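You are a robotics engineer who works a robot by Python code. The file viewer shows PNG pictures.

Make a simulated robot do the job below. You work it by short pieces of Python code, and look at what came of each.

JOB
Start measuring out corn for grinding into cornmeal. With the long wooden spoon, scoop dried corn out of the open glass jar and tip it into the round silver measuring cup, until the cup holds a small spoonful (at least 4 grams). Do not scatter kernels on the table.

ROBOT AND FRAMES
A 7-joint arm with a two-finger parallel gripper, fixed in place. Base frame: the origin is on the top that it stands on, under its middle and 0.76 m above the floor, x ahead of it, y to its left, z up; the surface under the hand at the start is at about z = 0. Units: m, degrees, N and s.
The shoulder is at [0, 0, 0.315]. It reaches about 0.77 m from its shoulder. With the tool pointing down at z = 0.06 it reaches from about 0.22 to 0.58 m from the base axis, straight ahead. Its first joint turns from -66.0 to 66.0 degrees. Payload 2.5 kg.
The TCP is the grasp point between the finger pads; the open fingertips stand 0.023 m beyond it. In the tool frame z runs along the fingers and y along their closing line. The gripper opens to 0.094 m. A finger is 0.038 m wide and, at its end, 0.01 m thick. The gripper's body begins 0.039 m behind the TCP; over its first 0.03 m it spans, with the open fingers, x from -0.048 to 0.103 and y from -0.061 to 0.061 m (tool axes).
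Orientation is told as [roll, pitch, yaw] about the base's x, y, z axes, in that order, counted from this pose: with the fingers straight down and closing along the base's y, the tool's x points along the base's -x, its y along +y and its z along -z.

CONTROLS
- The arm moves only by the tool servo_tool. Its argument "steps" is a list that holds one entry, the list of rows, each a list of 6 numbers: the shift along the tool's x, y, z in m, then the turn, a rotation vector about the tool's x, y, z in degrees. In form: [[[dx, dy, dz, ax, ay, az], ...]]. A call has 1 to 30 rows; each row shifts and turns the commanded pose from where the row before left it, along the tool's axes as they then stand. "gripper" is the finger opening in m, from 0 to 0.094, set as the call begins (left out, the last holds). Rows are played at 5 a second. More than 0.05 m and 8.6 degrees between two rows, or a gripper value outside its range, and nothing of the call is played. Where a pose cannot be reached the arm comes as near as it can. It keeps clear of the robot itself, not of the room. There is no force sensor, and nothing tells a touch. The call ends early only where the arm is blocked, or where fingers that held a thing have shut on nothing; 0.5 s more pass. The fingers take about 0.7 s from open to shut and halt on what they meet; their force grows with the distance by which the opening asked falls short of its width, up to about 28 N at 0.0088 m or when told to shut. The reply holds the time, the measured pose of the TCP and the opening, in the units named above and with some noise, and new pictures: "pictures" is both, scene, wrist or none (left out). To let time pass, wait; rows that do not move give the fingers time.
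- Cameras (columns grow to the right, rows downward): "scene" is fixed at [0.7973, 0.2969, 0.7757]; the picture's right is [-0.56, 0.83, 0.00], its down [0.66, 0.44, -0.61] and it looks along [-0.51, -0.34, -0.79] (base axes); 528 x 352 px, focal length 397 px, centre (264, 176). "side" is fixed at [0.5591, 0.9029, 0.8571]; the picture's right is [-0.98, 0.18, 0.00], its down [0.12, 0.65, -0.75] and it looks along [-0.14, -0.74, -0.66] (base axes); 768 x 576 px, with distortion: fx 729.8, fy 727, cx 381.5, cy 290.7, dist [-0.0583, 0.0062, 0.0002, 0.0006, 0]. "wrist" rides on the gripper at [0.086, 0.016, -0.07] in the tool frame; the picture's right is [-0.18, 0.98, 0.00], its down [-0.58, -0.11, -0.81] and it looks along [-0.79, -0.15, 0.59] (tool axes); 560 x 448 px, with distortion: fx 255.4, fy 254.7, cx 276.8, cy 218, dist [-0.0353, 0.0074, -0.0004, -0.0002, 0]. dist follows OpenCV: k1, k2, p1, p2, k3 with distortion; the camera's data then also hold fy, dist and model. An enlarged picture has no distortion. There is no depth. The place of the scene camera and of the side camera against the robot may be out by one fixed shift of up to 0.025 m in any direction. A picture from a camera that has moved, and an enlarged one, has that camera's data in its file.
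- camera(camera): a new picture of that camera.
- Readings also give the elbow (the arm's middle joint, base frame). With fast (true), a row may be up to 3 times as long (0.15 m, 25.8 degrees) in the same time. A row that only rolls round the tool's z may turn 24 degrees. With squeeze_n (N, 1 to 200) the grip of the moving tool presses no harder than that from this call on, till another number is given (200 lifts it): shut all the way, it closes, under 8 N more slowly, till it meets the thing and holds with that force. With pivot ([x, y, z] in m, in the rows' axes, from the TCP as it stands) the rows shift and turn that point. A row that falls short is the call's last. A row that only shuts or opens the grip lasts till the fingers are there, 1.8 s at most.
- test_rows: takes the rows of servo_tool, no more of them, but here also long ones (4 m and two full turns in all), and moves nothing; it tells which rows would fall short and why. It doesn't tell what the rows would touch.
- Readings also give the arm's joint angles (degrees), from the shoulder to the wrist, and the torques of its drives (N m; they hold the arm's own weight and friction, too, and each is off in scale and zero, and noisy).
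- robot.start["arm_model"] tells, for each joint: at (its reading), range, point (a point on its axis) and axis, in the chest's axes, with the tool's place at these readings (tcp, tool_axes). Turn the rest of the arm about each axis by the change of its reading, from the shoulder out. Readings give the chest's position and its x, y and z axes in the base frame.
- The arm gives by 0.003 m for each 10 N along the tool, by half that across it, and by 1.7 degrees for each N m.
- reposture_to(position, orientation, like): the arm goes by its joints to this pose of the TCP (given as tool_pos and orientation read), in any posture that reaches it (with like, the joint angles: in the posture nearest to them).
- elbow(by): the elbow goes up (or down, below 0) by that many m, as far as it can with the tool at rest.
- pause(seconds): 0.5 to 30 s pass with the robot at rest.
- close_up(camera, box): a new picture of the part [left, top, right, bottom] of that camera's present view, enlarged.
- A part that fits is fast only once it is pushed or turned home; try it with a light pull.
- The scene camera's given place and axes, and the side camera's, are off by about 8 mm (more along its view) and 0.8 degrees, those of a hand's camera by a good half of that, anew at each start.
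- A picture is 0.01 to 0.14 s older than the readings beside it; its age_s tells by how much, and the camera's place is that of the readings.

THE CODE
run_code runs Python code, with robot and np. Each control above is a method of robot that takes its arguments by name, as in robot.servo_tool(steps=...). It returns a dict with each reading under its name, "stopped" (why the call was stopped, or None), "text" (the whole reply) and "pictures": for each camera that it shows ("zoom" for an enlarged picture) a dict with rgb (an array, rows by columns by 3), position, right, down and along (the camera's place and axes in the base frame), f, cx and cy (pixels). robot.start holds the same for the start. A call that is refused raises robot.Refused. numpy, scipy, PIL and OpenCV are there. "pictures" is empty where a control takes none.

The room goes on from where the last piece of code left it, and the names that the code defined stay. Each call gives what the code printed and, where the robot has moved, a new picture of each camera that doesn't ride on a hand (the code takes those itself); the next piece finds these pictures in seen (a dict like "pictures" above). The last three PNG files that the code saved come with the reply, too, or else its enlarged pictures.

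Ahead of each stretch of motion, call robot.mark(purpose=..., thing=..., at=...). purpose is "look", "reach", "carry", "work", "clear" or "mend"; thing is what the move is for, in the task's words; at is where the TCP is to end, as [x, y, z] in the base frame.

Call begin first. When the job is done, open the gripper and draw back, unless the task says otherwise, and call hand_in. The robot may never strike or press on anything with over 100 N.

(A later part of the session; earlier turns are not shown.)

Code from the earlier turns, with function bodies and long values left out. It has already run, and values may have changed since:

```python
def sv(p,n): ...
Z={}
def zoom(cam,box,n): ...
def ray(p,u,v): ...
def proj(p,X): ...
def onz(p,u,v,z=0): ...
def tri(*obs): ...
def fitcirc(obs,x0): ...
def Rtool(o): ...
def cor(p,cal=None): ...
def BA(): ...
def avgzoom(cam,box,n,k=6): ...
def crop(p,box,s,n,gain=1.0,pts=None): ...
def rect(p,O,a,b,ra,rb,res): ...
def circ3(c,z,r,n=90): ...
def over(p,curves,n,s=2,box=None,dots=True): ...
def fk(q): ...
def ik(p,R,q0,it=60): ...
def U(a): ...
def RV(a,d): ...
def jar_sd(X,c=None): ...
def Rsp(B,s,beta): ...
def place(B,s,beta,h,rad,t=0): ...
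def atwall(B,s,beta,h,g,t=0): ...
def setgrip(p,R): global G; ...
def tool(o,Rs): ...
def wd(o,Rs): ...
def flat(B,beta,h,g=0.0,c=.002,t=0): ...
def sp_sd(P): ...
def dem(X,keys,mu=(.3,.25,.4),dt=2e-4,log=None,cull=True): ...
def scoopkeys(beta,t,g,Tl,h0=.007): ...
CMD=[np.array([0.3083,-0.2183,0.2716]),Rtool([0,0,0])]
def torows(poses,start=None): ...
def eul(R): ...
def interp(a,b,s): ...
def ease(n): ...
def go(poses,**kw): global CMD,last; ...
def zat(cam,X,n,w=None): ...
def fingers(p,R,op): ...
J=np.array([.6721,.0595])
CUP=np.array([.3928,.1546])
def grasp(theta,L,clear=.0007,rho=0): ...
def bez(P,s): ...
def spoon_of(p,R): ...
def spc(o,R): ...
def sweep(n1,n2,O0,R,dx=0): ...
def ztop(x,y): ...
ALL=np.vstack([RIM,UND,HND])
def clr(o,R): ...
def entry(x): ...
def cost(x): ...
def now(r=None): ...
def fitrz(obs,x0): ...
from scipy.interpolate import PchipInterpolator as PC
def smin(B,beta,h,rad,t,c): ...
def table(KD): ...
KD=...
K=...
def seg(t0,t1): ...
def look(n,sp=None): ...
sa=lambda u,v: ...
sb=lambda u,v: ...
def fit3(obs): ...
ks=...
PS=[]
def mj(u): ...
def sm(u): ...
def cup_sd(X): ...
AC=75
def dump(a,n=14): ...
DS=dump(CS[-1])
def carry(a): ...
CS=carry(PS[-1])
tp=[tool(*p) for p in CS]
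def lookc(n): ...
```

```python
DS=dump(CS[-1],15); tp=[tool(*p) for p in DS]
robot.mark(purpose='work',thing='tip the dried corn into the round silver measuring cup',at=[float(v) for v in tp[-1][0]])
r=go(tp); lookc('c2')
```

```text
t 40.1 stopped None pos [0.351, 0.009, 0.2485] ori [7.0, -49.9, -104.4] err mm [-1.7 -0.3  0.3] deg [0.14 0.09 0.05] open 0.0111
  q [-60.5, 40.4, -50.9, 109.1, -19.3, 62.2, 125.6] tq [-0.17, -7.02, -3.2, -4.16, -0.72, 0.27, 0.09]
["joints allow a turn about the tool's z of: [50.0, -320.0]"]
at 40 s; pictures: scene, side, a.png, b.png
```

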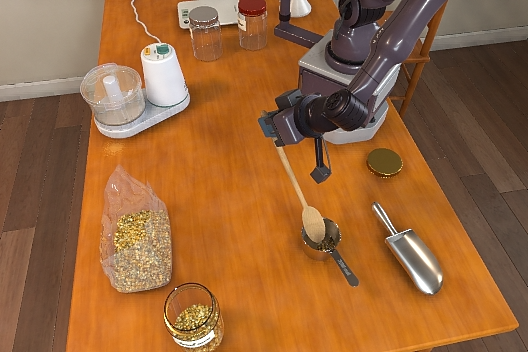

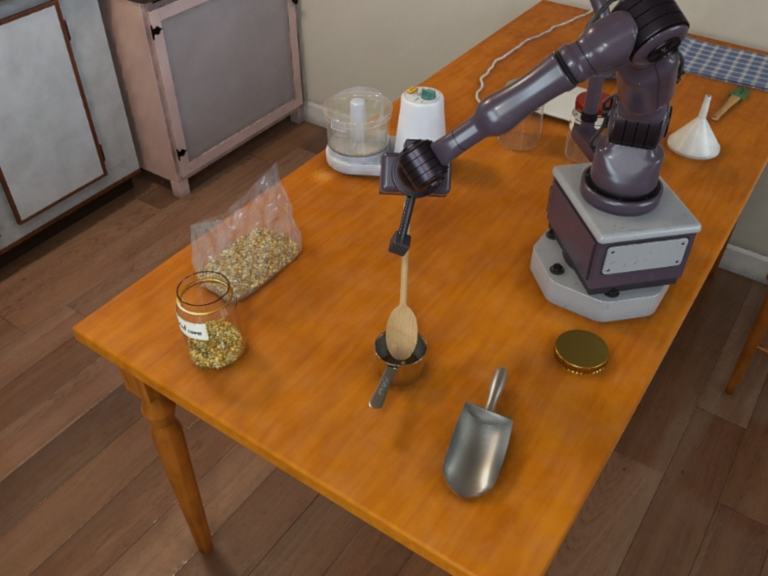

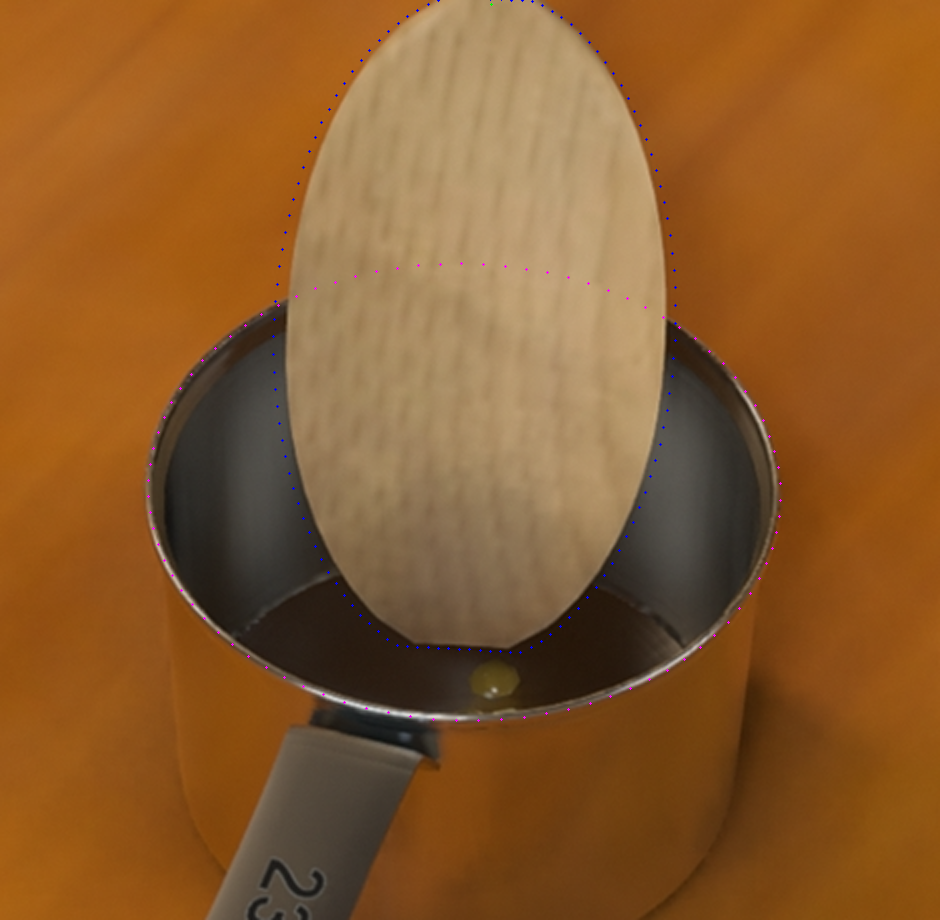

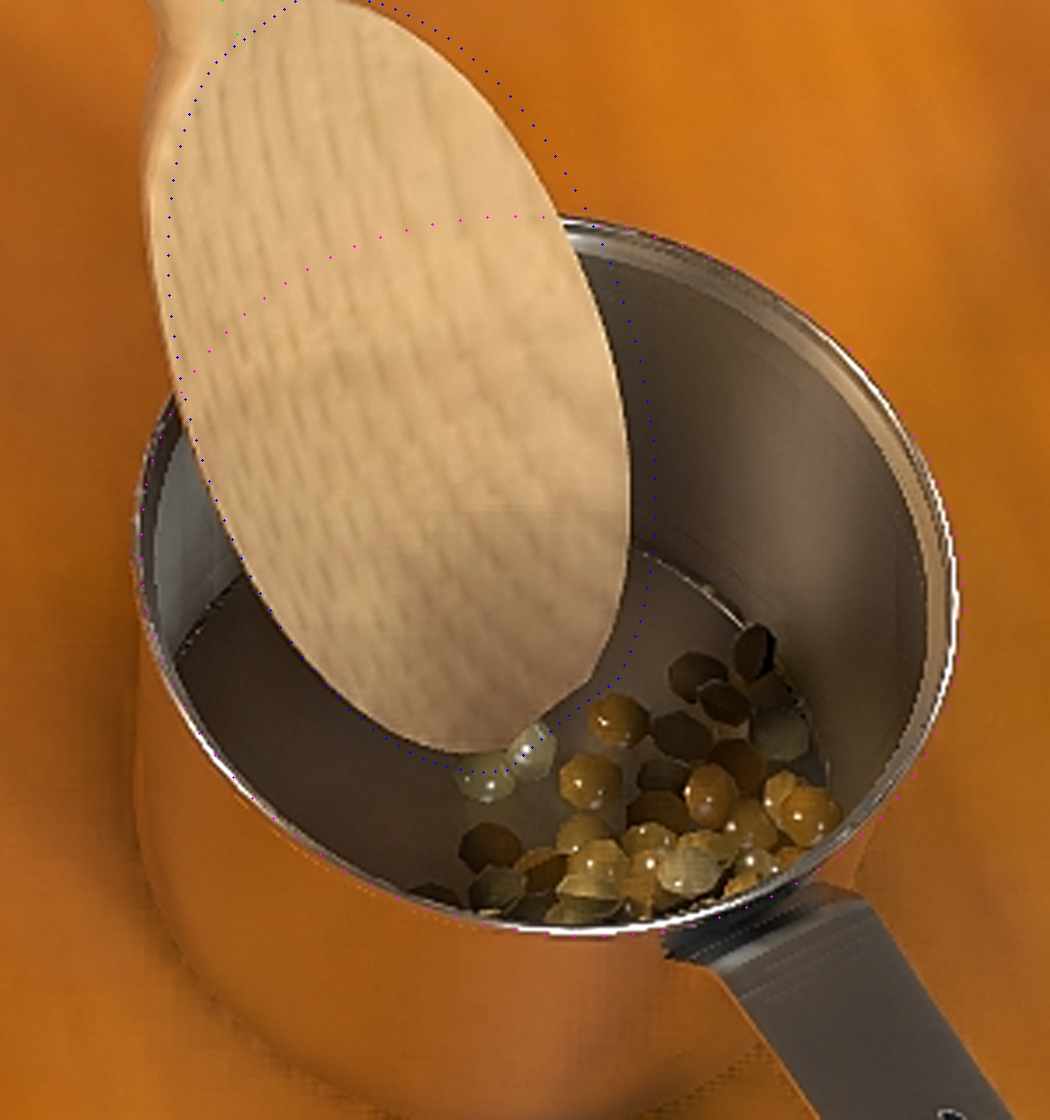

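```python
look('j2')
KD2=KD[:9]+[(3.6,90,17,.090,.0412,-.004,.0035),(4.0,88.7,17,.0995,.0388,-.0035,.003),(4.4,87.8,17,.1065,.0345,-.003,.003),(4.6,87.5,17,.1100,.0333,-.003,.003),
    (5.0,86.8,17,.118,.033,-.003,.003),(5.4,86.2,17,.1255,.031,-.003,.003),(5.8,86,17,.130,.029,-.003,.0035)]
K2=np.vstack([K[:3],table(KD2)]); F=PC(K2[:,0],K2[:,1:]); SP=seg(-1.6,5.8)
print(np.round([clr(*p)*1e3 for p in SP],1)); print(np.round([wd(*p) for p in SP],3))
a=DS[-1]; E=place(*F(-1.6)); ps=[]
for s in ease(17)[:-1]:
    s=s/ease(17)[-2]
    o=bez([a[0],a[0]+[-.002,-.01,.09],a[0]+[.02,-.01,.14],E[0]+[-.02,.005,.035],E[0]+[0,0,.035],E[0]],s); ps.append((o,interp(a,E,sm(s))[1]))
for o,R in ps: print(o,round(cup_sd(ALL@R.T+o)*1e3),round(clr(o,R)*1e3),round(wd(o,R),3))
TP1=[tool(*p) for p in ps+SP[:14]]; TP2=[tool(*p) for p in SP[14:]]; rows=np.array(torows(TP1)); print(np.linalg.norm(rows[:,:3],axis=1).max(),np.linalg.norm(rows[:,3:],axis=1).max(),len(TP1),len(TP2))
print(robot.test_rows(steps=[rows.tolist()])['text'])
```

```text
[24.  18.1 12.7 10.8 10.3 11.3 12.4 11.   9.3  9.   8.1  7.   6.1  5.   4.5  4.   2.5  1.5  1.   0.7  0.7  0.7  0.7  0.8  1.1  1.5  2.4  3.   3.1  3.   3.   2.9  3.   3.1  3.   3.2  3.5]
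[0.588 0.588 0.588 0.588 0.589 0.589 0.589 0.589 0.589 0.589 0.589 0.589 0.589 0.589 0.59  0.59  0.59  0.59  0.589 0.589 0.59  0.59  0.589 0.587 0.585 0.584 0.583 0.582 0.581 0.58  0.58  0.579 0.579
 0.578 0.578 0.579 0.579]
[0.394  0.159  0.0318] 11 -277 0.393
[0.3941 0.1578 0.0429] 15 -277 0.394
[0.3954 0.1559 0.0597] 24 -275 0.398
[0.4004 0.1529 0.0804] 35 -270 0.406
[0.4126 0.1482 0.1025] 50 -258 0.42
[0.4351 0.1408 0.1238] 70 -228 0.443
[0.4691 0.1301 0.1422] 94 155 0.473
[0.512  0.1169 0.1564] 128 117 0.505
[0.5582 0.1028 0.166 ] 168 79 0.537
[0.6006 0.0897 0.1707] 205 49 0.563
[0.6336 0.0796 0.1712] 233 37 0.58
[0.6551 0.073  0.1682] 251 35 0.589
[0.6665 0.0696 0.1629] 259 36 0.592
[0.6711 0.0682 0.1565] 261 34 0.591
[0.6724 0.0678 0.1505] 260 30 0.59
[0.6725 0.0678 0.1463] 258 28 0.589
0.04903117979652286 6.320808204391355 30 23
every row is in reach
at 40 s; pictures: scene, side, a.png, b.png
```

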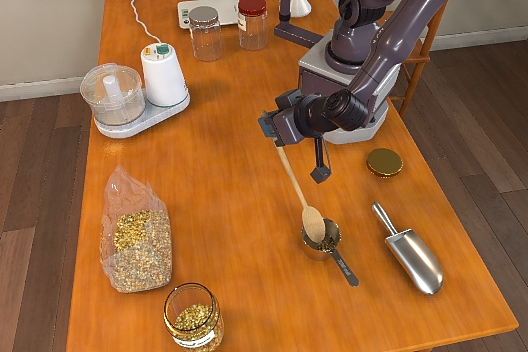

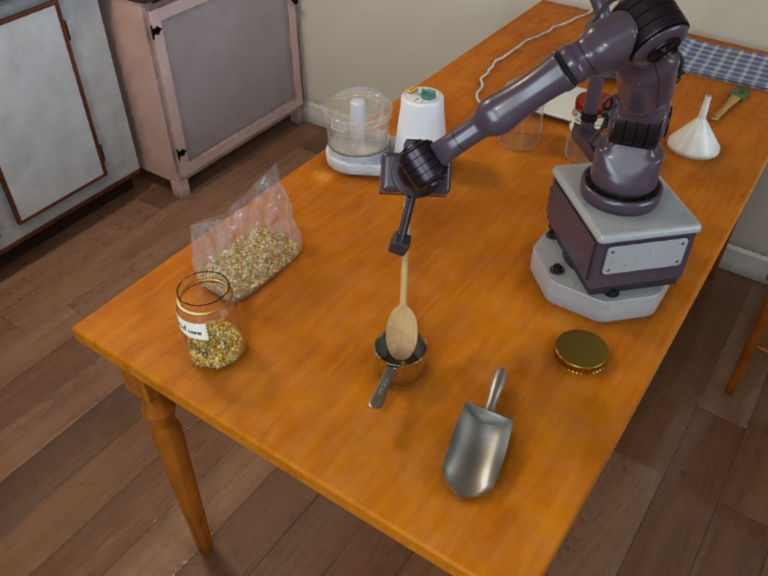

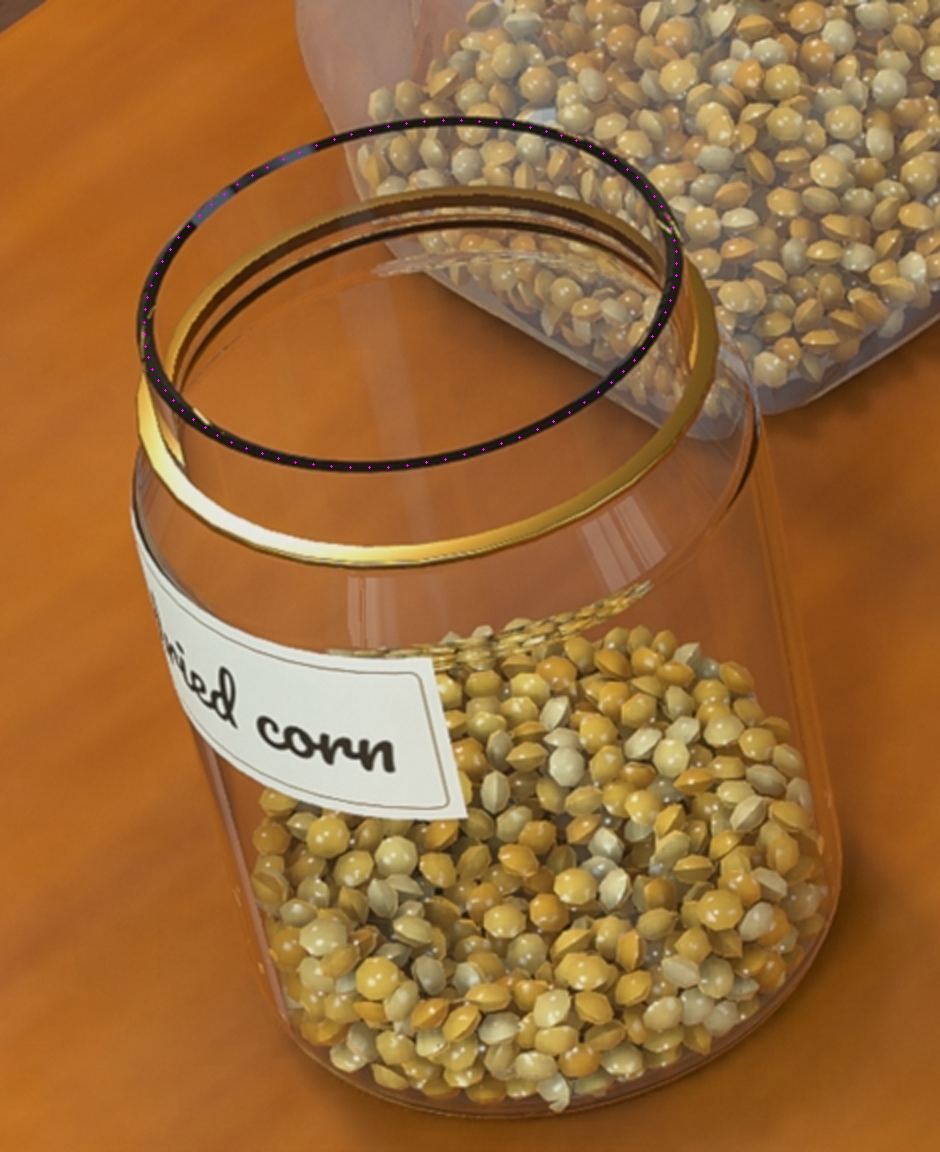

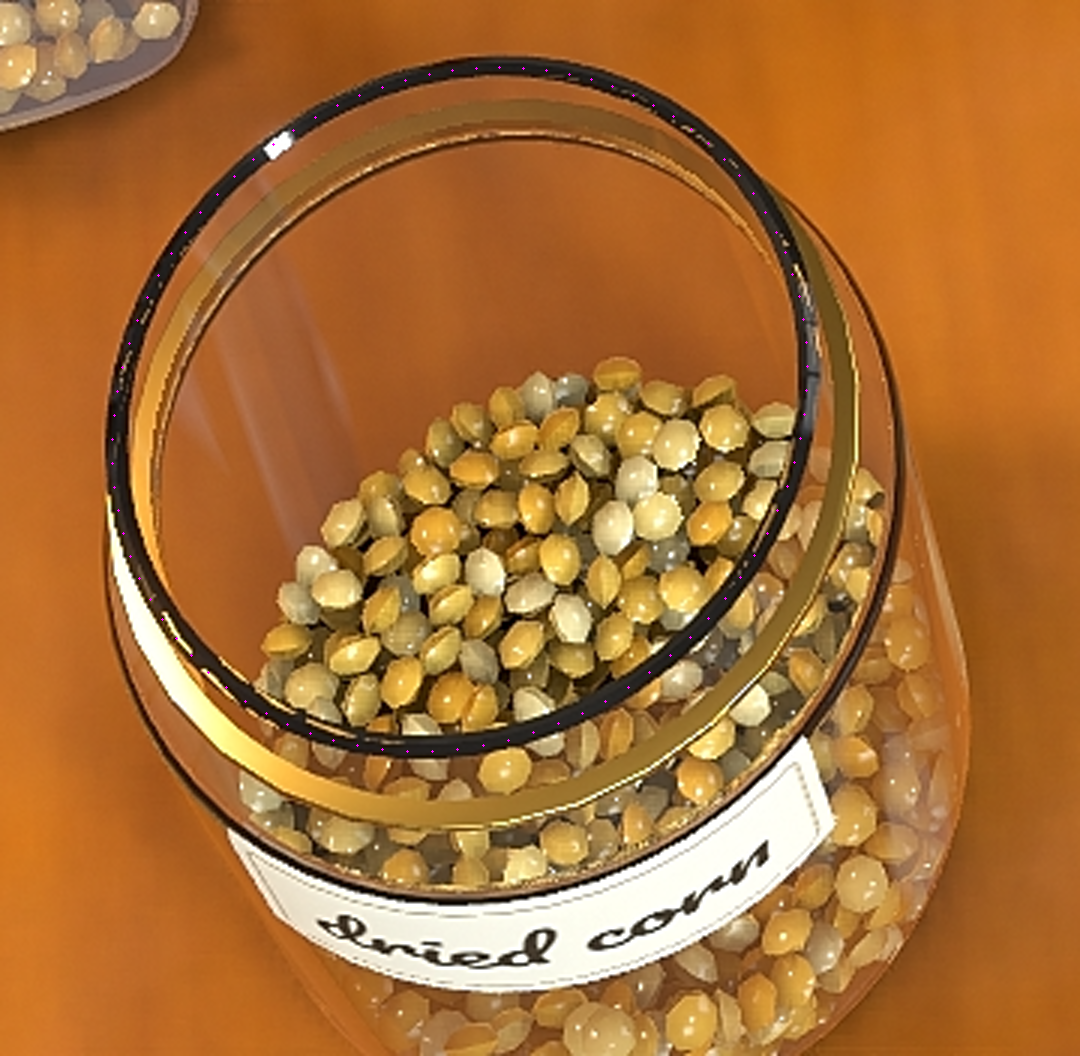

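```python
KD2[0]=(0,109,10.3,.030,-.002,-.003,.011); KD2[1]=(.4,109,10.3,.014,.004,-.003,.009); KD2[2]=(.8,108.5,10.5,.009,.016,-.002,.007)
K2=np.vstack([K[:3],table(KD2)]); K2[2,5]=.002; F=PC(K2[:,0],K2[:,1:]); SP=seg(-1.6,5.8)
print(np.round([clr(*p)*1e3 for p in SP],1)); print(np.round([wd(*p) for p in SP],3))
tp=[tool(*p) for p in ps]
robot.mark(purpose='carry',thing='long wooden spoon back to the open glass jar',at=[float(v) for v in tp[-1][0]])
r=go(tp); look('j3'); crop(zat('scene',np.r_[CUP,.03],'c3_scene'),[130,40,400,310],4,'c.png')
```

```text
[24.  18.2 12.9 10.9 10.1 10.6 11.5 11.   9.7  9.   8.1  7.   6.1  5.   4.5  4.   2.5  1.5  1.   0.7  0.7  0.7  0.7  0.8  1.1  1.5  2.4  3.   3.1  3.   3.   2.9  3.   3.1  3.   3.2  3.5]
[0.588 0.588 0.588 0.588 0.589 0.589 0.589 0.589 0.589 0.589 0.589 0.589 0.589 0.589 0.59  0.59  0.59  0.59  0.589 0.589 0.59  0.59  0.589 0.587 0.585 0.584 0.583 0.582 0.581 0.58  0.58  0.579 0.579
 0.578 0.578 0.579 0.579]
t 43.7 stopped None pos [0.6309, 0.0314, 0.4113] ori [58.2, -76.4, -120.1] err mm [ 0.4 -0.9  1. ] deg [-0.09  0.04 -0.09] open 0.0111
  q [-29.7, 64.8, -40.2, 35.1, -47.6, 68.7, 101.9] tq [-0.81, -13.0, -3.42, -5.47, -1.17, -0.28, 0.11]
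["joints allow a turn about the tool's z of: [70.0, -270.0]"]
at 44 s; pictures: scene, side, a.png, b.png, c.png
```

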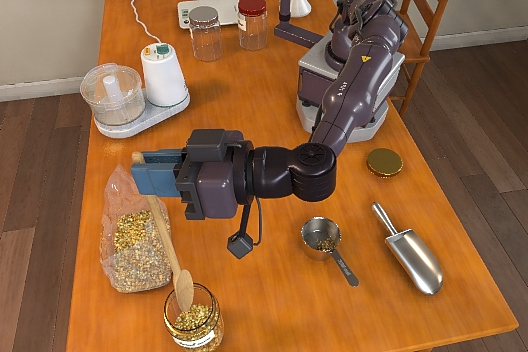

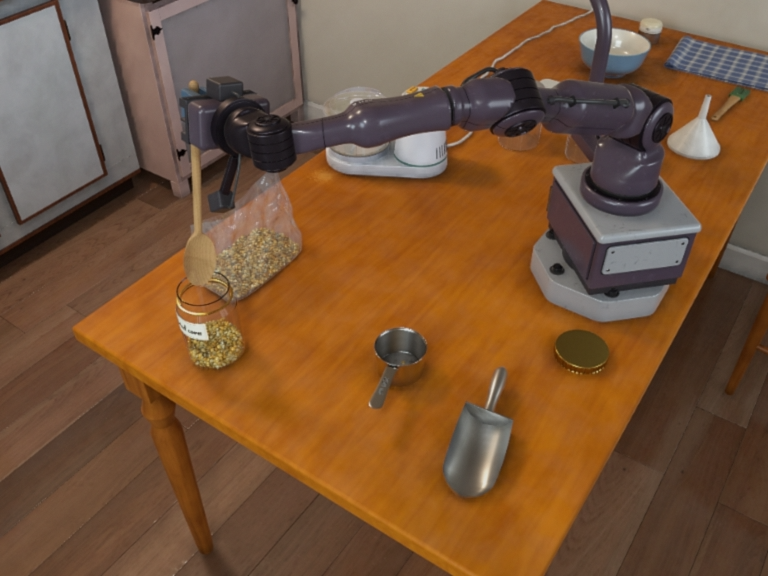

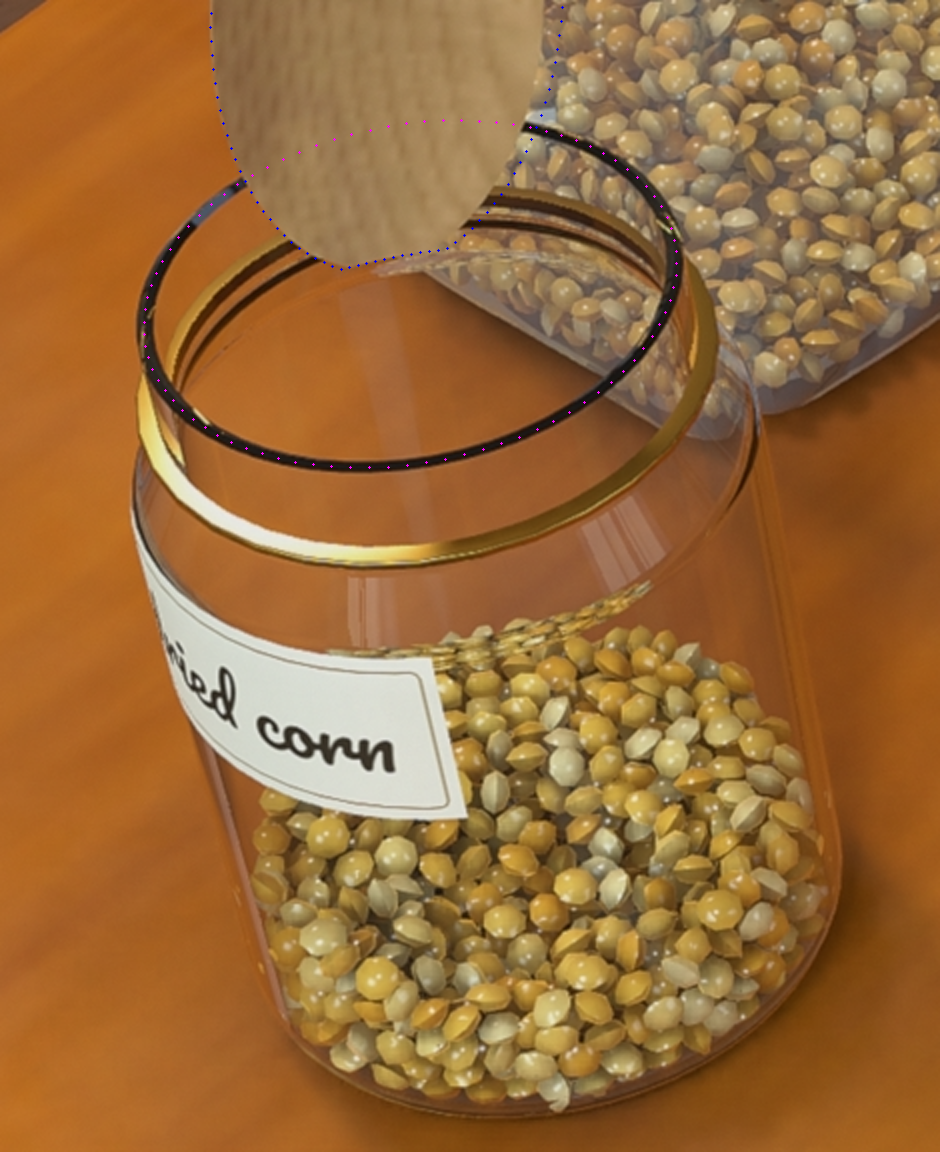

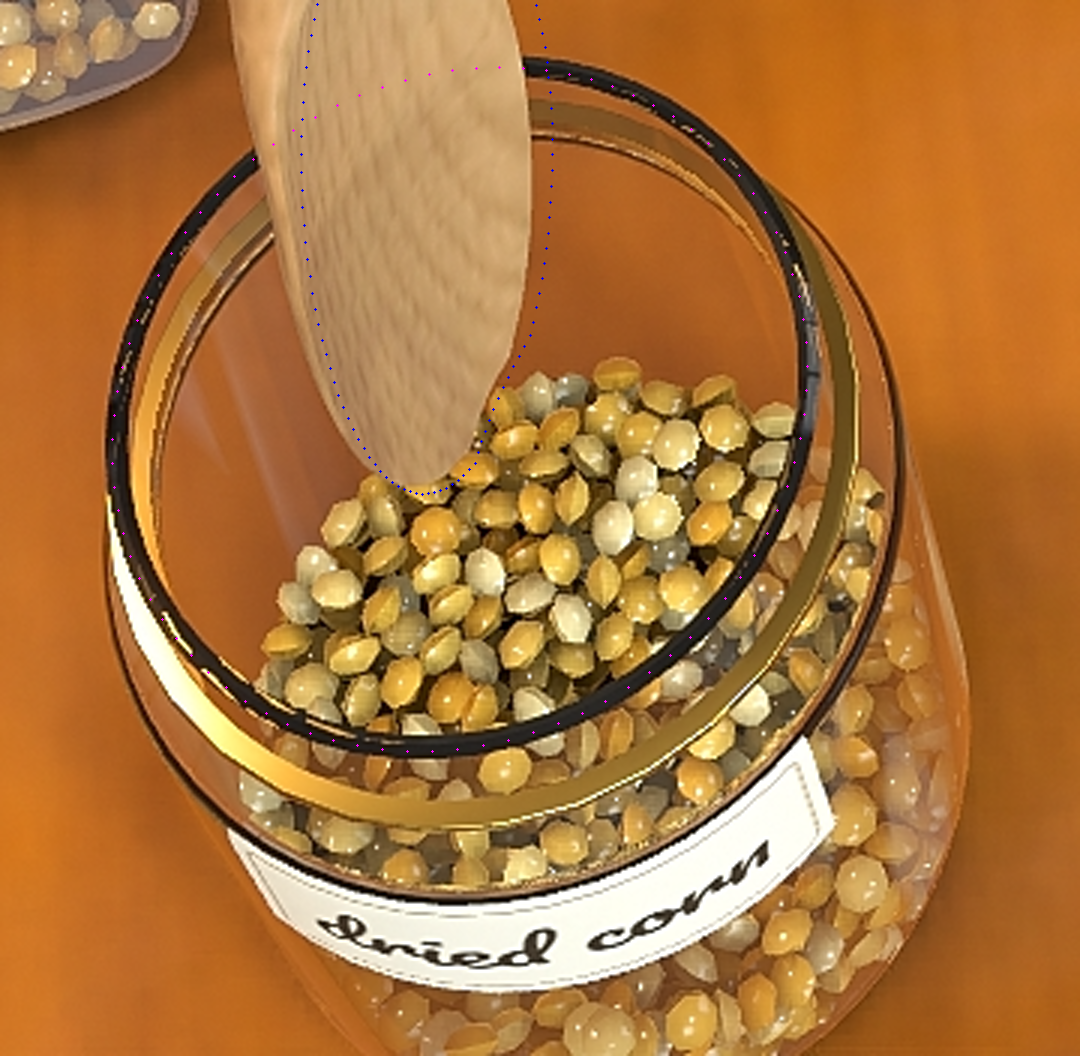

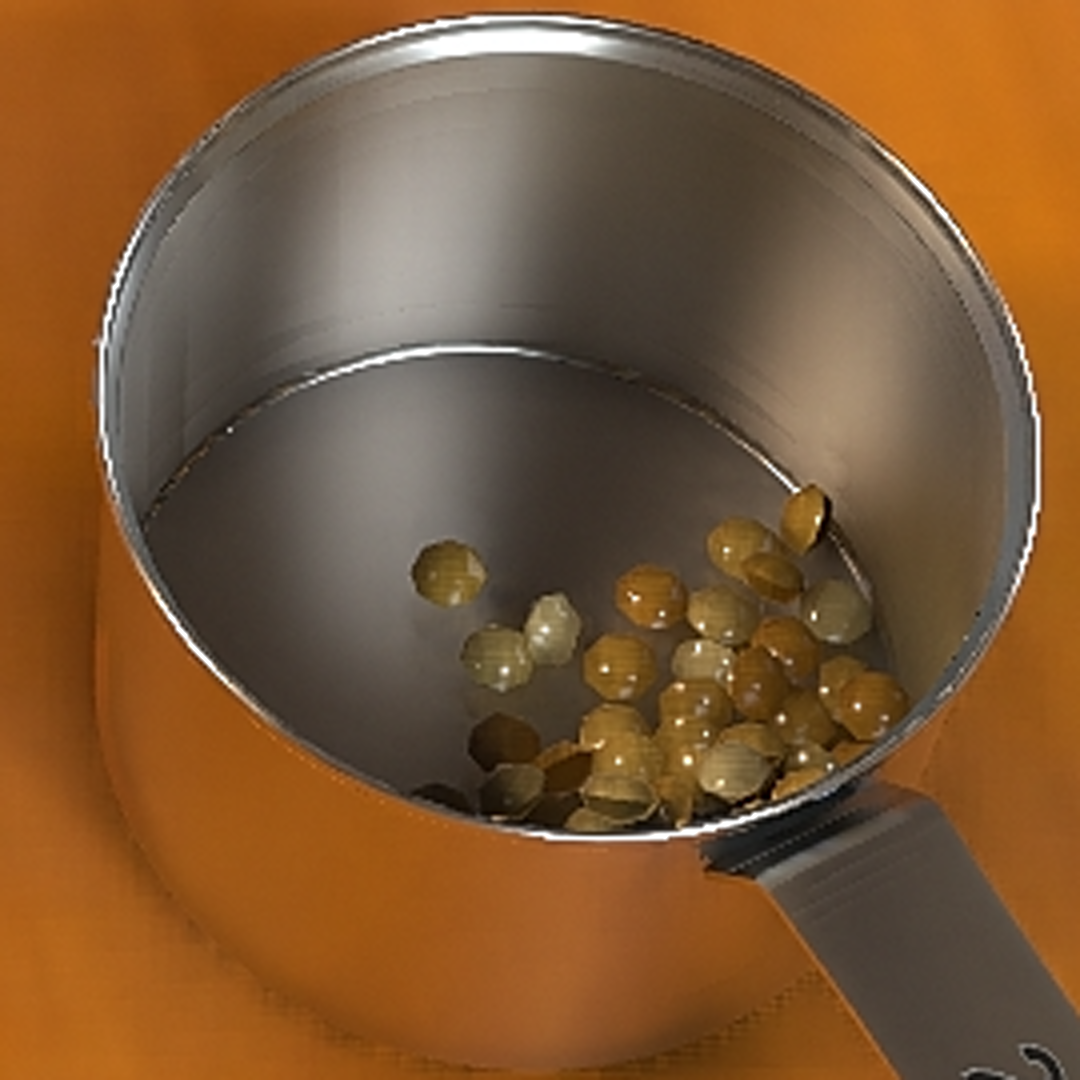

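```python
tp=[tool(*p) for p in SP]
txt=robot.test_rows(steps=[torows(tp[:30])])['text']; print(txt)
if txt=='every row is in reach':
    robot.mark(purpose='work',thing='scoop dried corn out of the open glass jar',at=[float(v) for v in tp[-1][0]])
    r=go(tp[:30]); look('j4')
```

```text
every row is in reach
t 49.9 stopped None pos [0.592, -0.1171, 0.2526] ori [17.2, -28.2, -111.2] err mm [-1.6  0.8  0.1] deg [-0.1   0.15 -0.02] open 0.0111
  q [-4.0, 61.5, -18.8, 42.7, -15.9, 68.2, 107.8] tq [-0.07, -11.74, -1.9, -6.14, -0.82, -0.09, -0.06]
["joints allow a turn about the tool's z of: [70.0, -290.0]"]
at 51 s; pictures: scene, side, a.png, b.png
```

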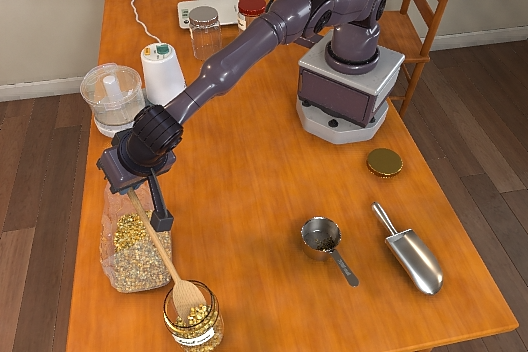

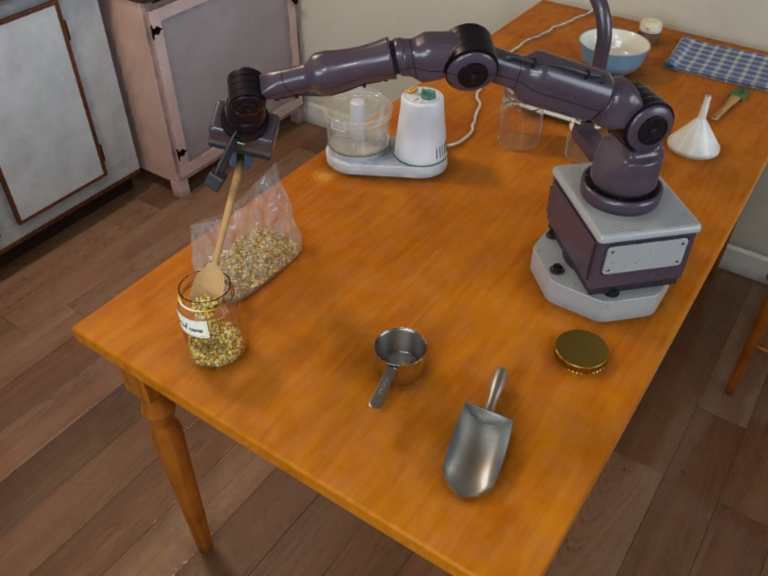

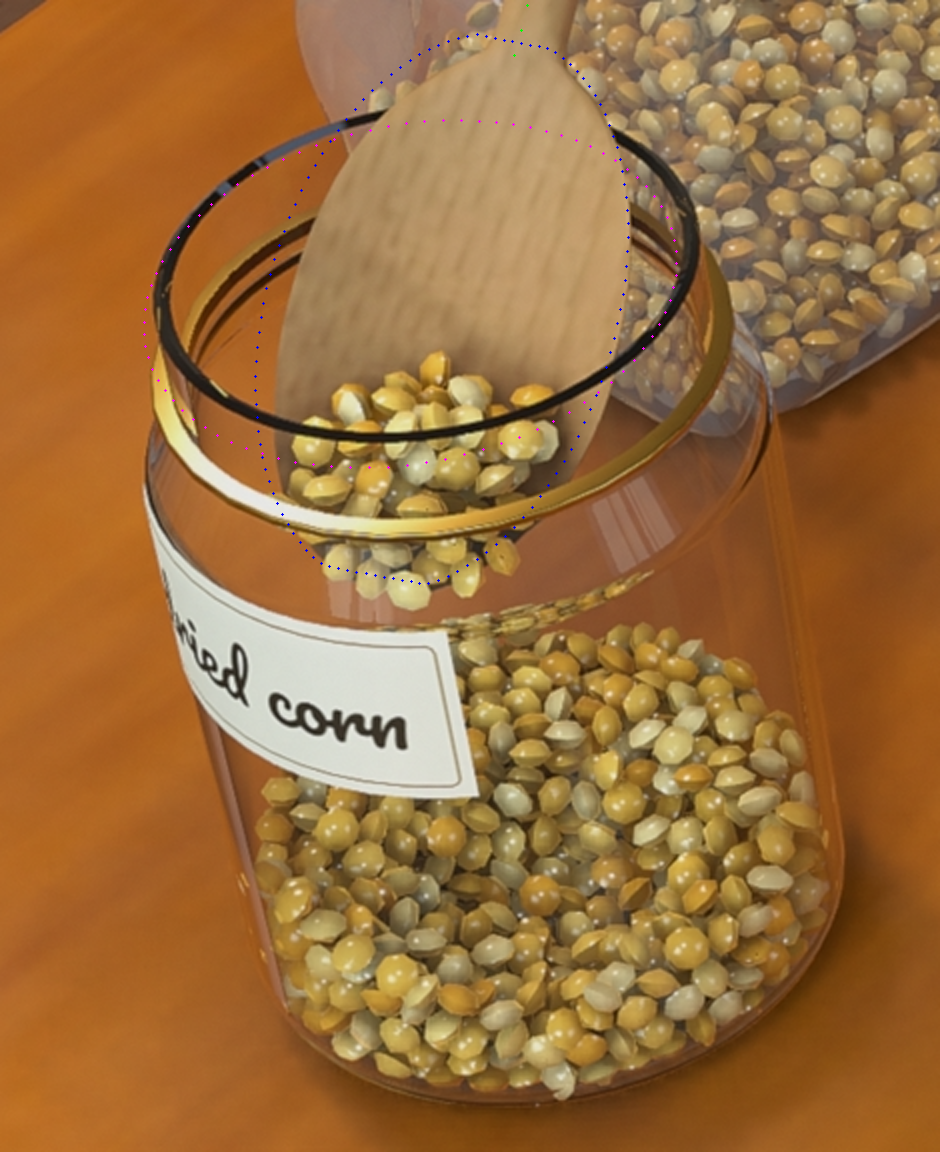

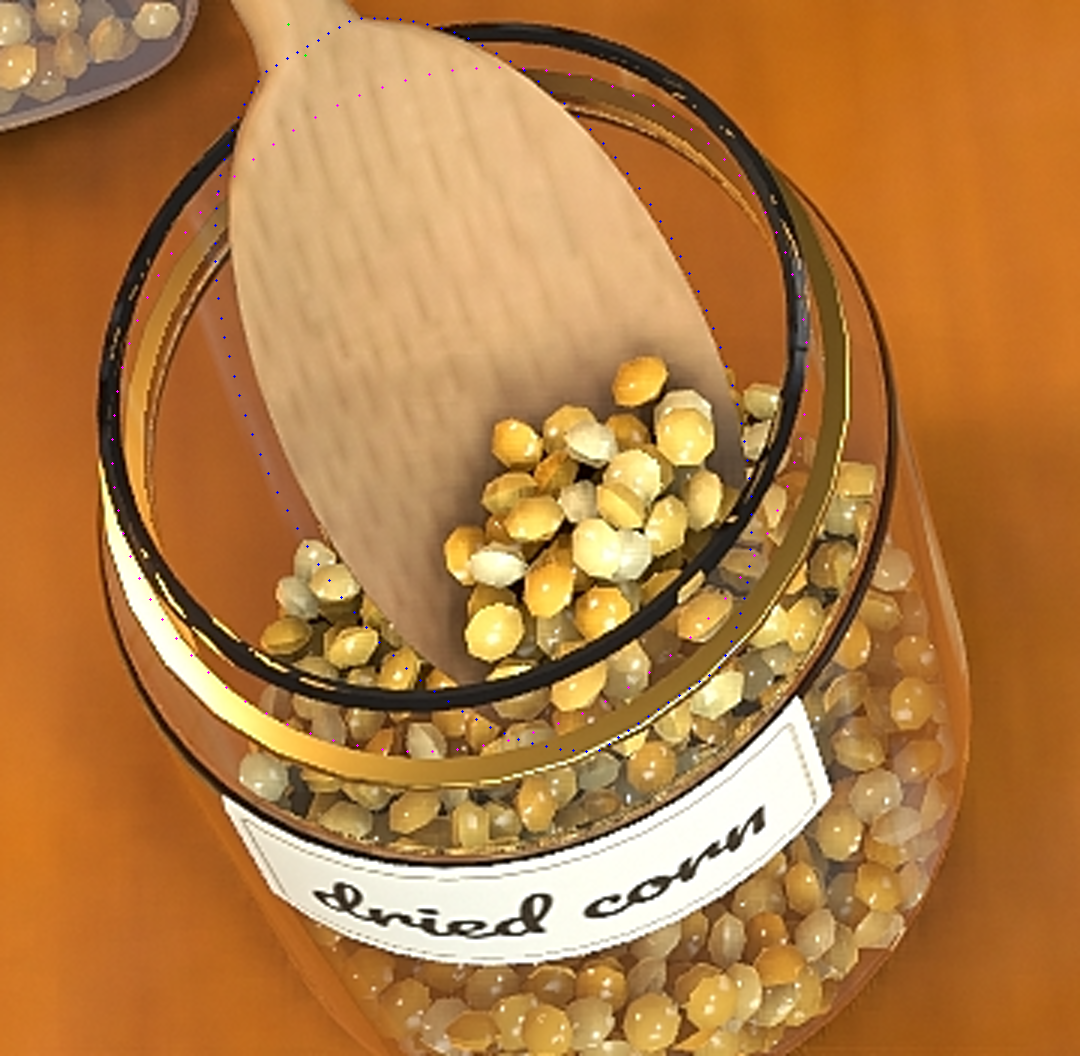

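```python
cur=SP[29]; s1=smin(87.8,17,.1058,.0322,-.003,.002); P1=place(87.8,s1,17,.1058,.0322,-.003); print(F(4.4),s1,P1[0]-cur[0])
robot.mark(purpose='work',thing='ease the spoonful of dried corn past the neck of the jar',at=[float(v) for v in tool(*P1)[0]])
r=go([tool(*interp(cur,P1,s)) for s in (.33,.67,1)]); look('j5')
```

```text
[87.8    31.4856 17.      0.1065  0.0345 -0.003 ] 31.826434574516355 [-0.0001 -0.0023 -0.0007]
t 51.7 stopped None pos [0.5918, -0.1204, 0.2541] ori [17.3, -27.9, -111.2] err mm [-1.7 -1.   1. ] deg [ 0.49 -0.05  0.03] open 0.0111
  q [-3.7, 61.7, -18.7, 42.0, -15.8, 68.5, 107.4] tq [-0.36, -12.12, -1.92, -5.67, -0.88, -0.28, -0.03]
["joints allow a turn about the tool's z of: [70.0, -290.0]"]
at 53 s; pictures: scene, side, a.png, b.png
```

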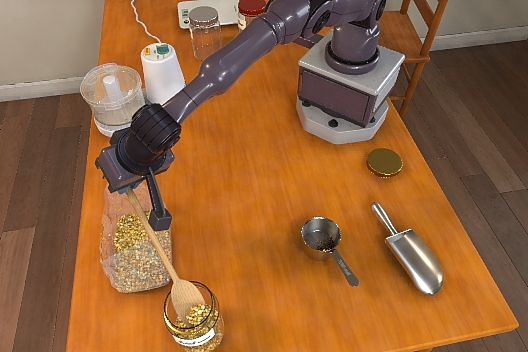

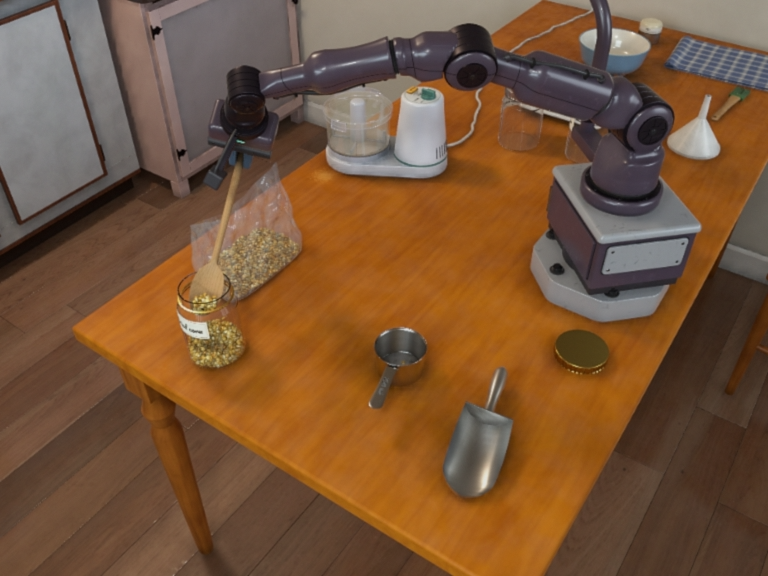

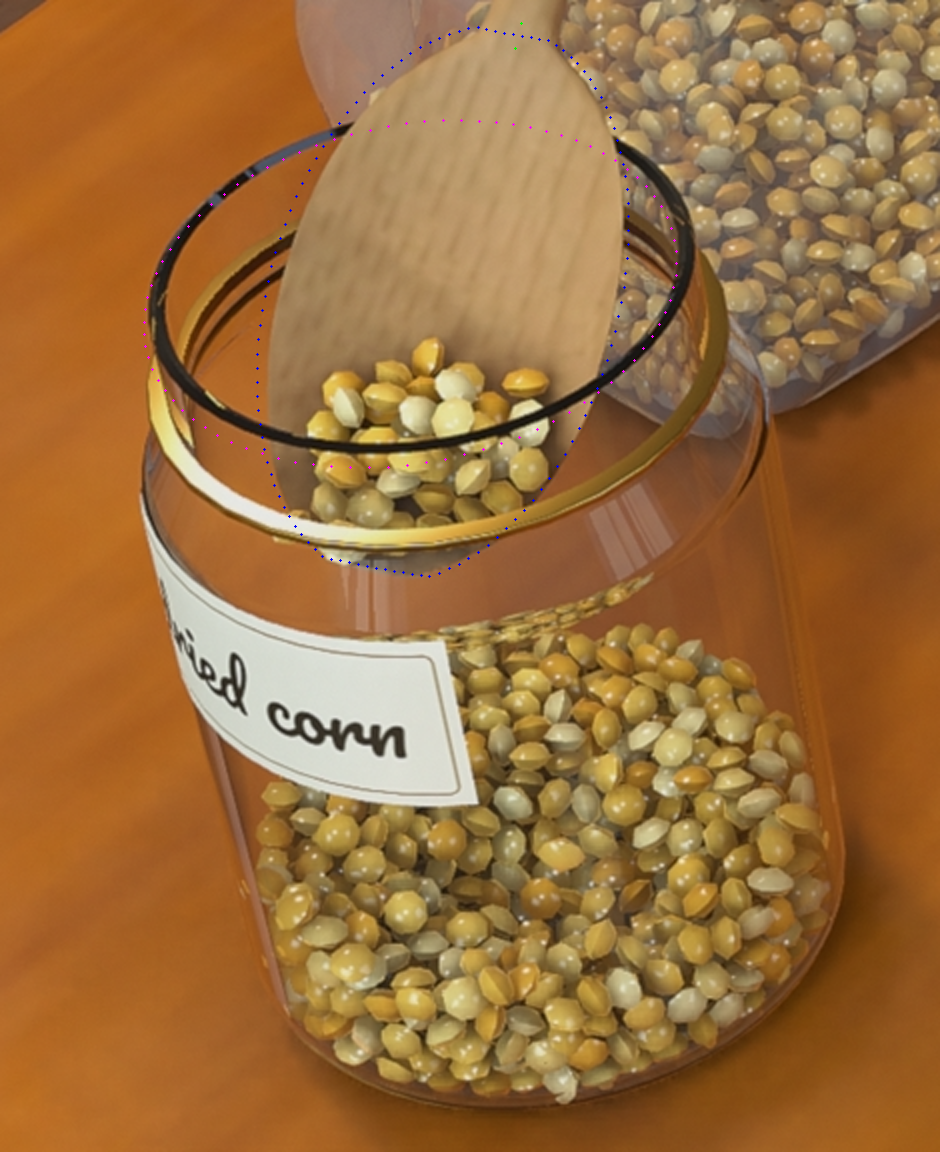

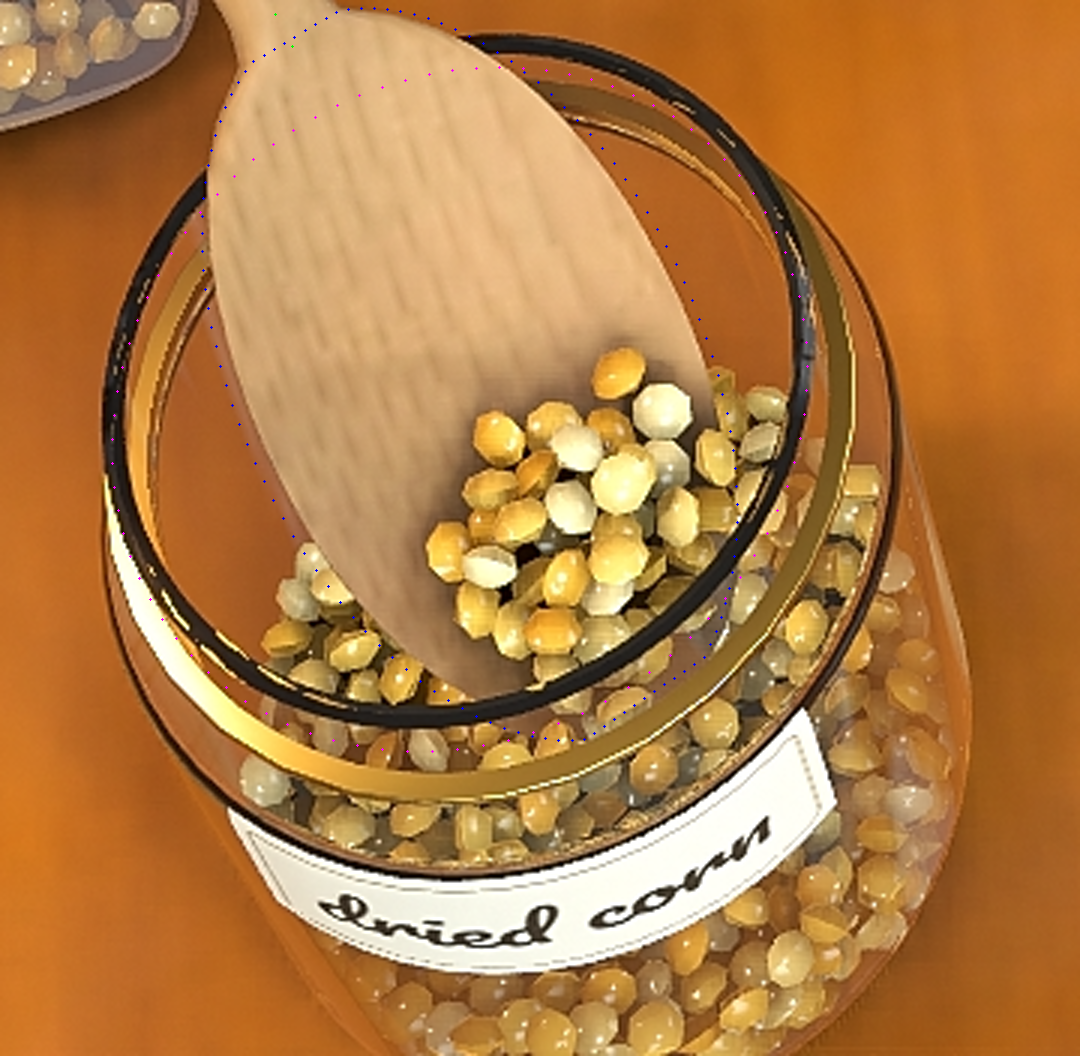

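```python
qs,qc=cor(Z['j5_side']),cor(Z['j5_scene'])
print(fit3([(qs,[sa(*p) for p in[(156,315),(685,250),(370,449),(250,426),(520,422),(640,350),(200,212),(340,132),(640,163),(190,388)]]),(qc,[sb(*p) for p in[(112,420),(802,310),(500,42),(410,718),(220,646),(650,640),(680,102),(175,215),(760,503),(140,535)]])]))
print('label',tri((qs,*sa(444,643)),(qc,*sb(806,707))),tri((qs,*sa(478,804)),(qc,*sb(835,803))))
look('j6'); crop(Z['j6_side'],[230,140,480,330],4,'a.png',1.3); crop(Z['j6_scene'],[190,110,380,290],5,'b.png',1.3)
print(np.abs(Z['j6_side']['rgb'].astype(int)-Z['j5_side']['rgb']).mean(),spoon_of(*CMD)[0],spoon_of(*now())[0])
```

```text
(array([-1.9612, -1.8598,  0.8258]), array([-0.5774, -1.2721]), np.float64(0.0008528106569133456))
label (array([0.6719, 0.1043, 0.1043]), [0.0003586199049499448, 0.0003586199049501263]) (array([0.6724, 0.1048, 0.0718]), [0.00013886112290496355, 0.00013886112290484363])
1.3111964096257716 [0.6815 0.0892 0.1065] [0.6801 0.0898 0.1092]
at 53 s; pictures: a.png, b.png
```

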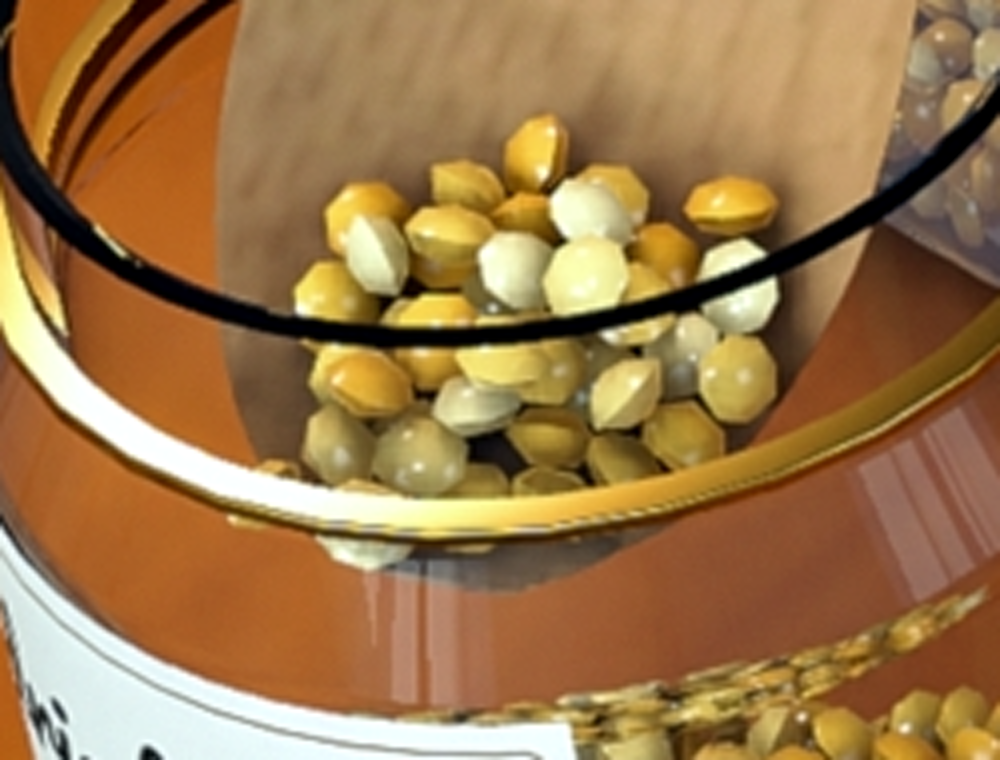

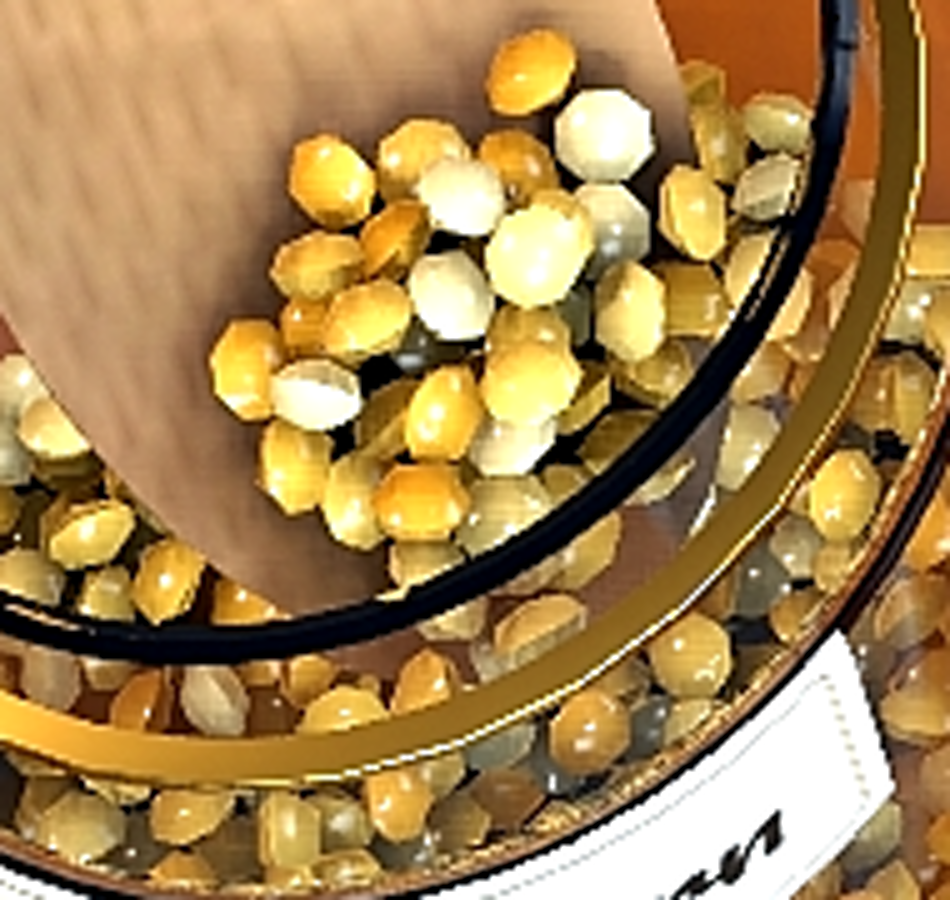

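```python
cur=P1; s2=smin(87.8,17,.1055,.0305,-.0008,.002); P2=place(87.8,s2,17,.1055,.0305,-.0008); print(s2,P2[0]-cur[0])
r=go([tool(*interp(cur,P2,s)) for s in (.33,.67,1)]); look('j7')
```

```text
35.98444620348973 [-0.0023 -0.0016 -0.0001]
t 53.6 stopped None pos [0.5901, -0.1104, 0.2672] ori [19.3, -32.3, -112.6] err mm [-1.6 -0.6 -0.7] deg [-0.08 -0.19 -0.36] open 0.0111
  q [-6.8, 60.9, -21.4, 43.0, -18.5, 69.6, 109.7] tq [0.05, -12.5, -1.84, -5.62, -0.81, -0.06, -0.14]
["joints allow a turn about the tool's z of: [70.0, -290.0]"]
at 54 s; pictures: scene, side, a.png, b.png
```

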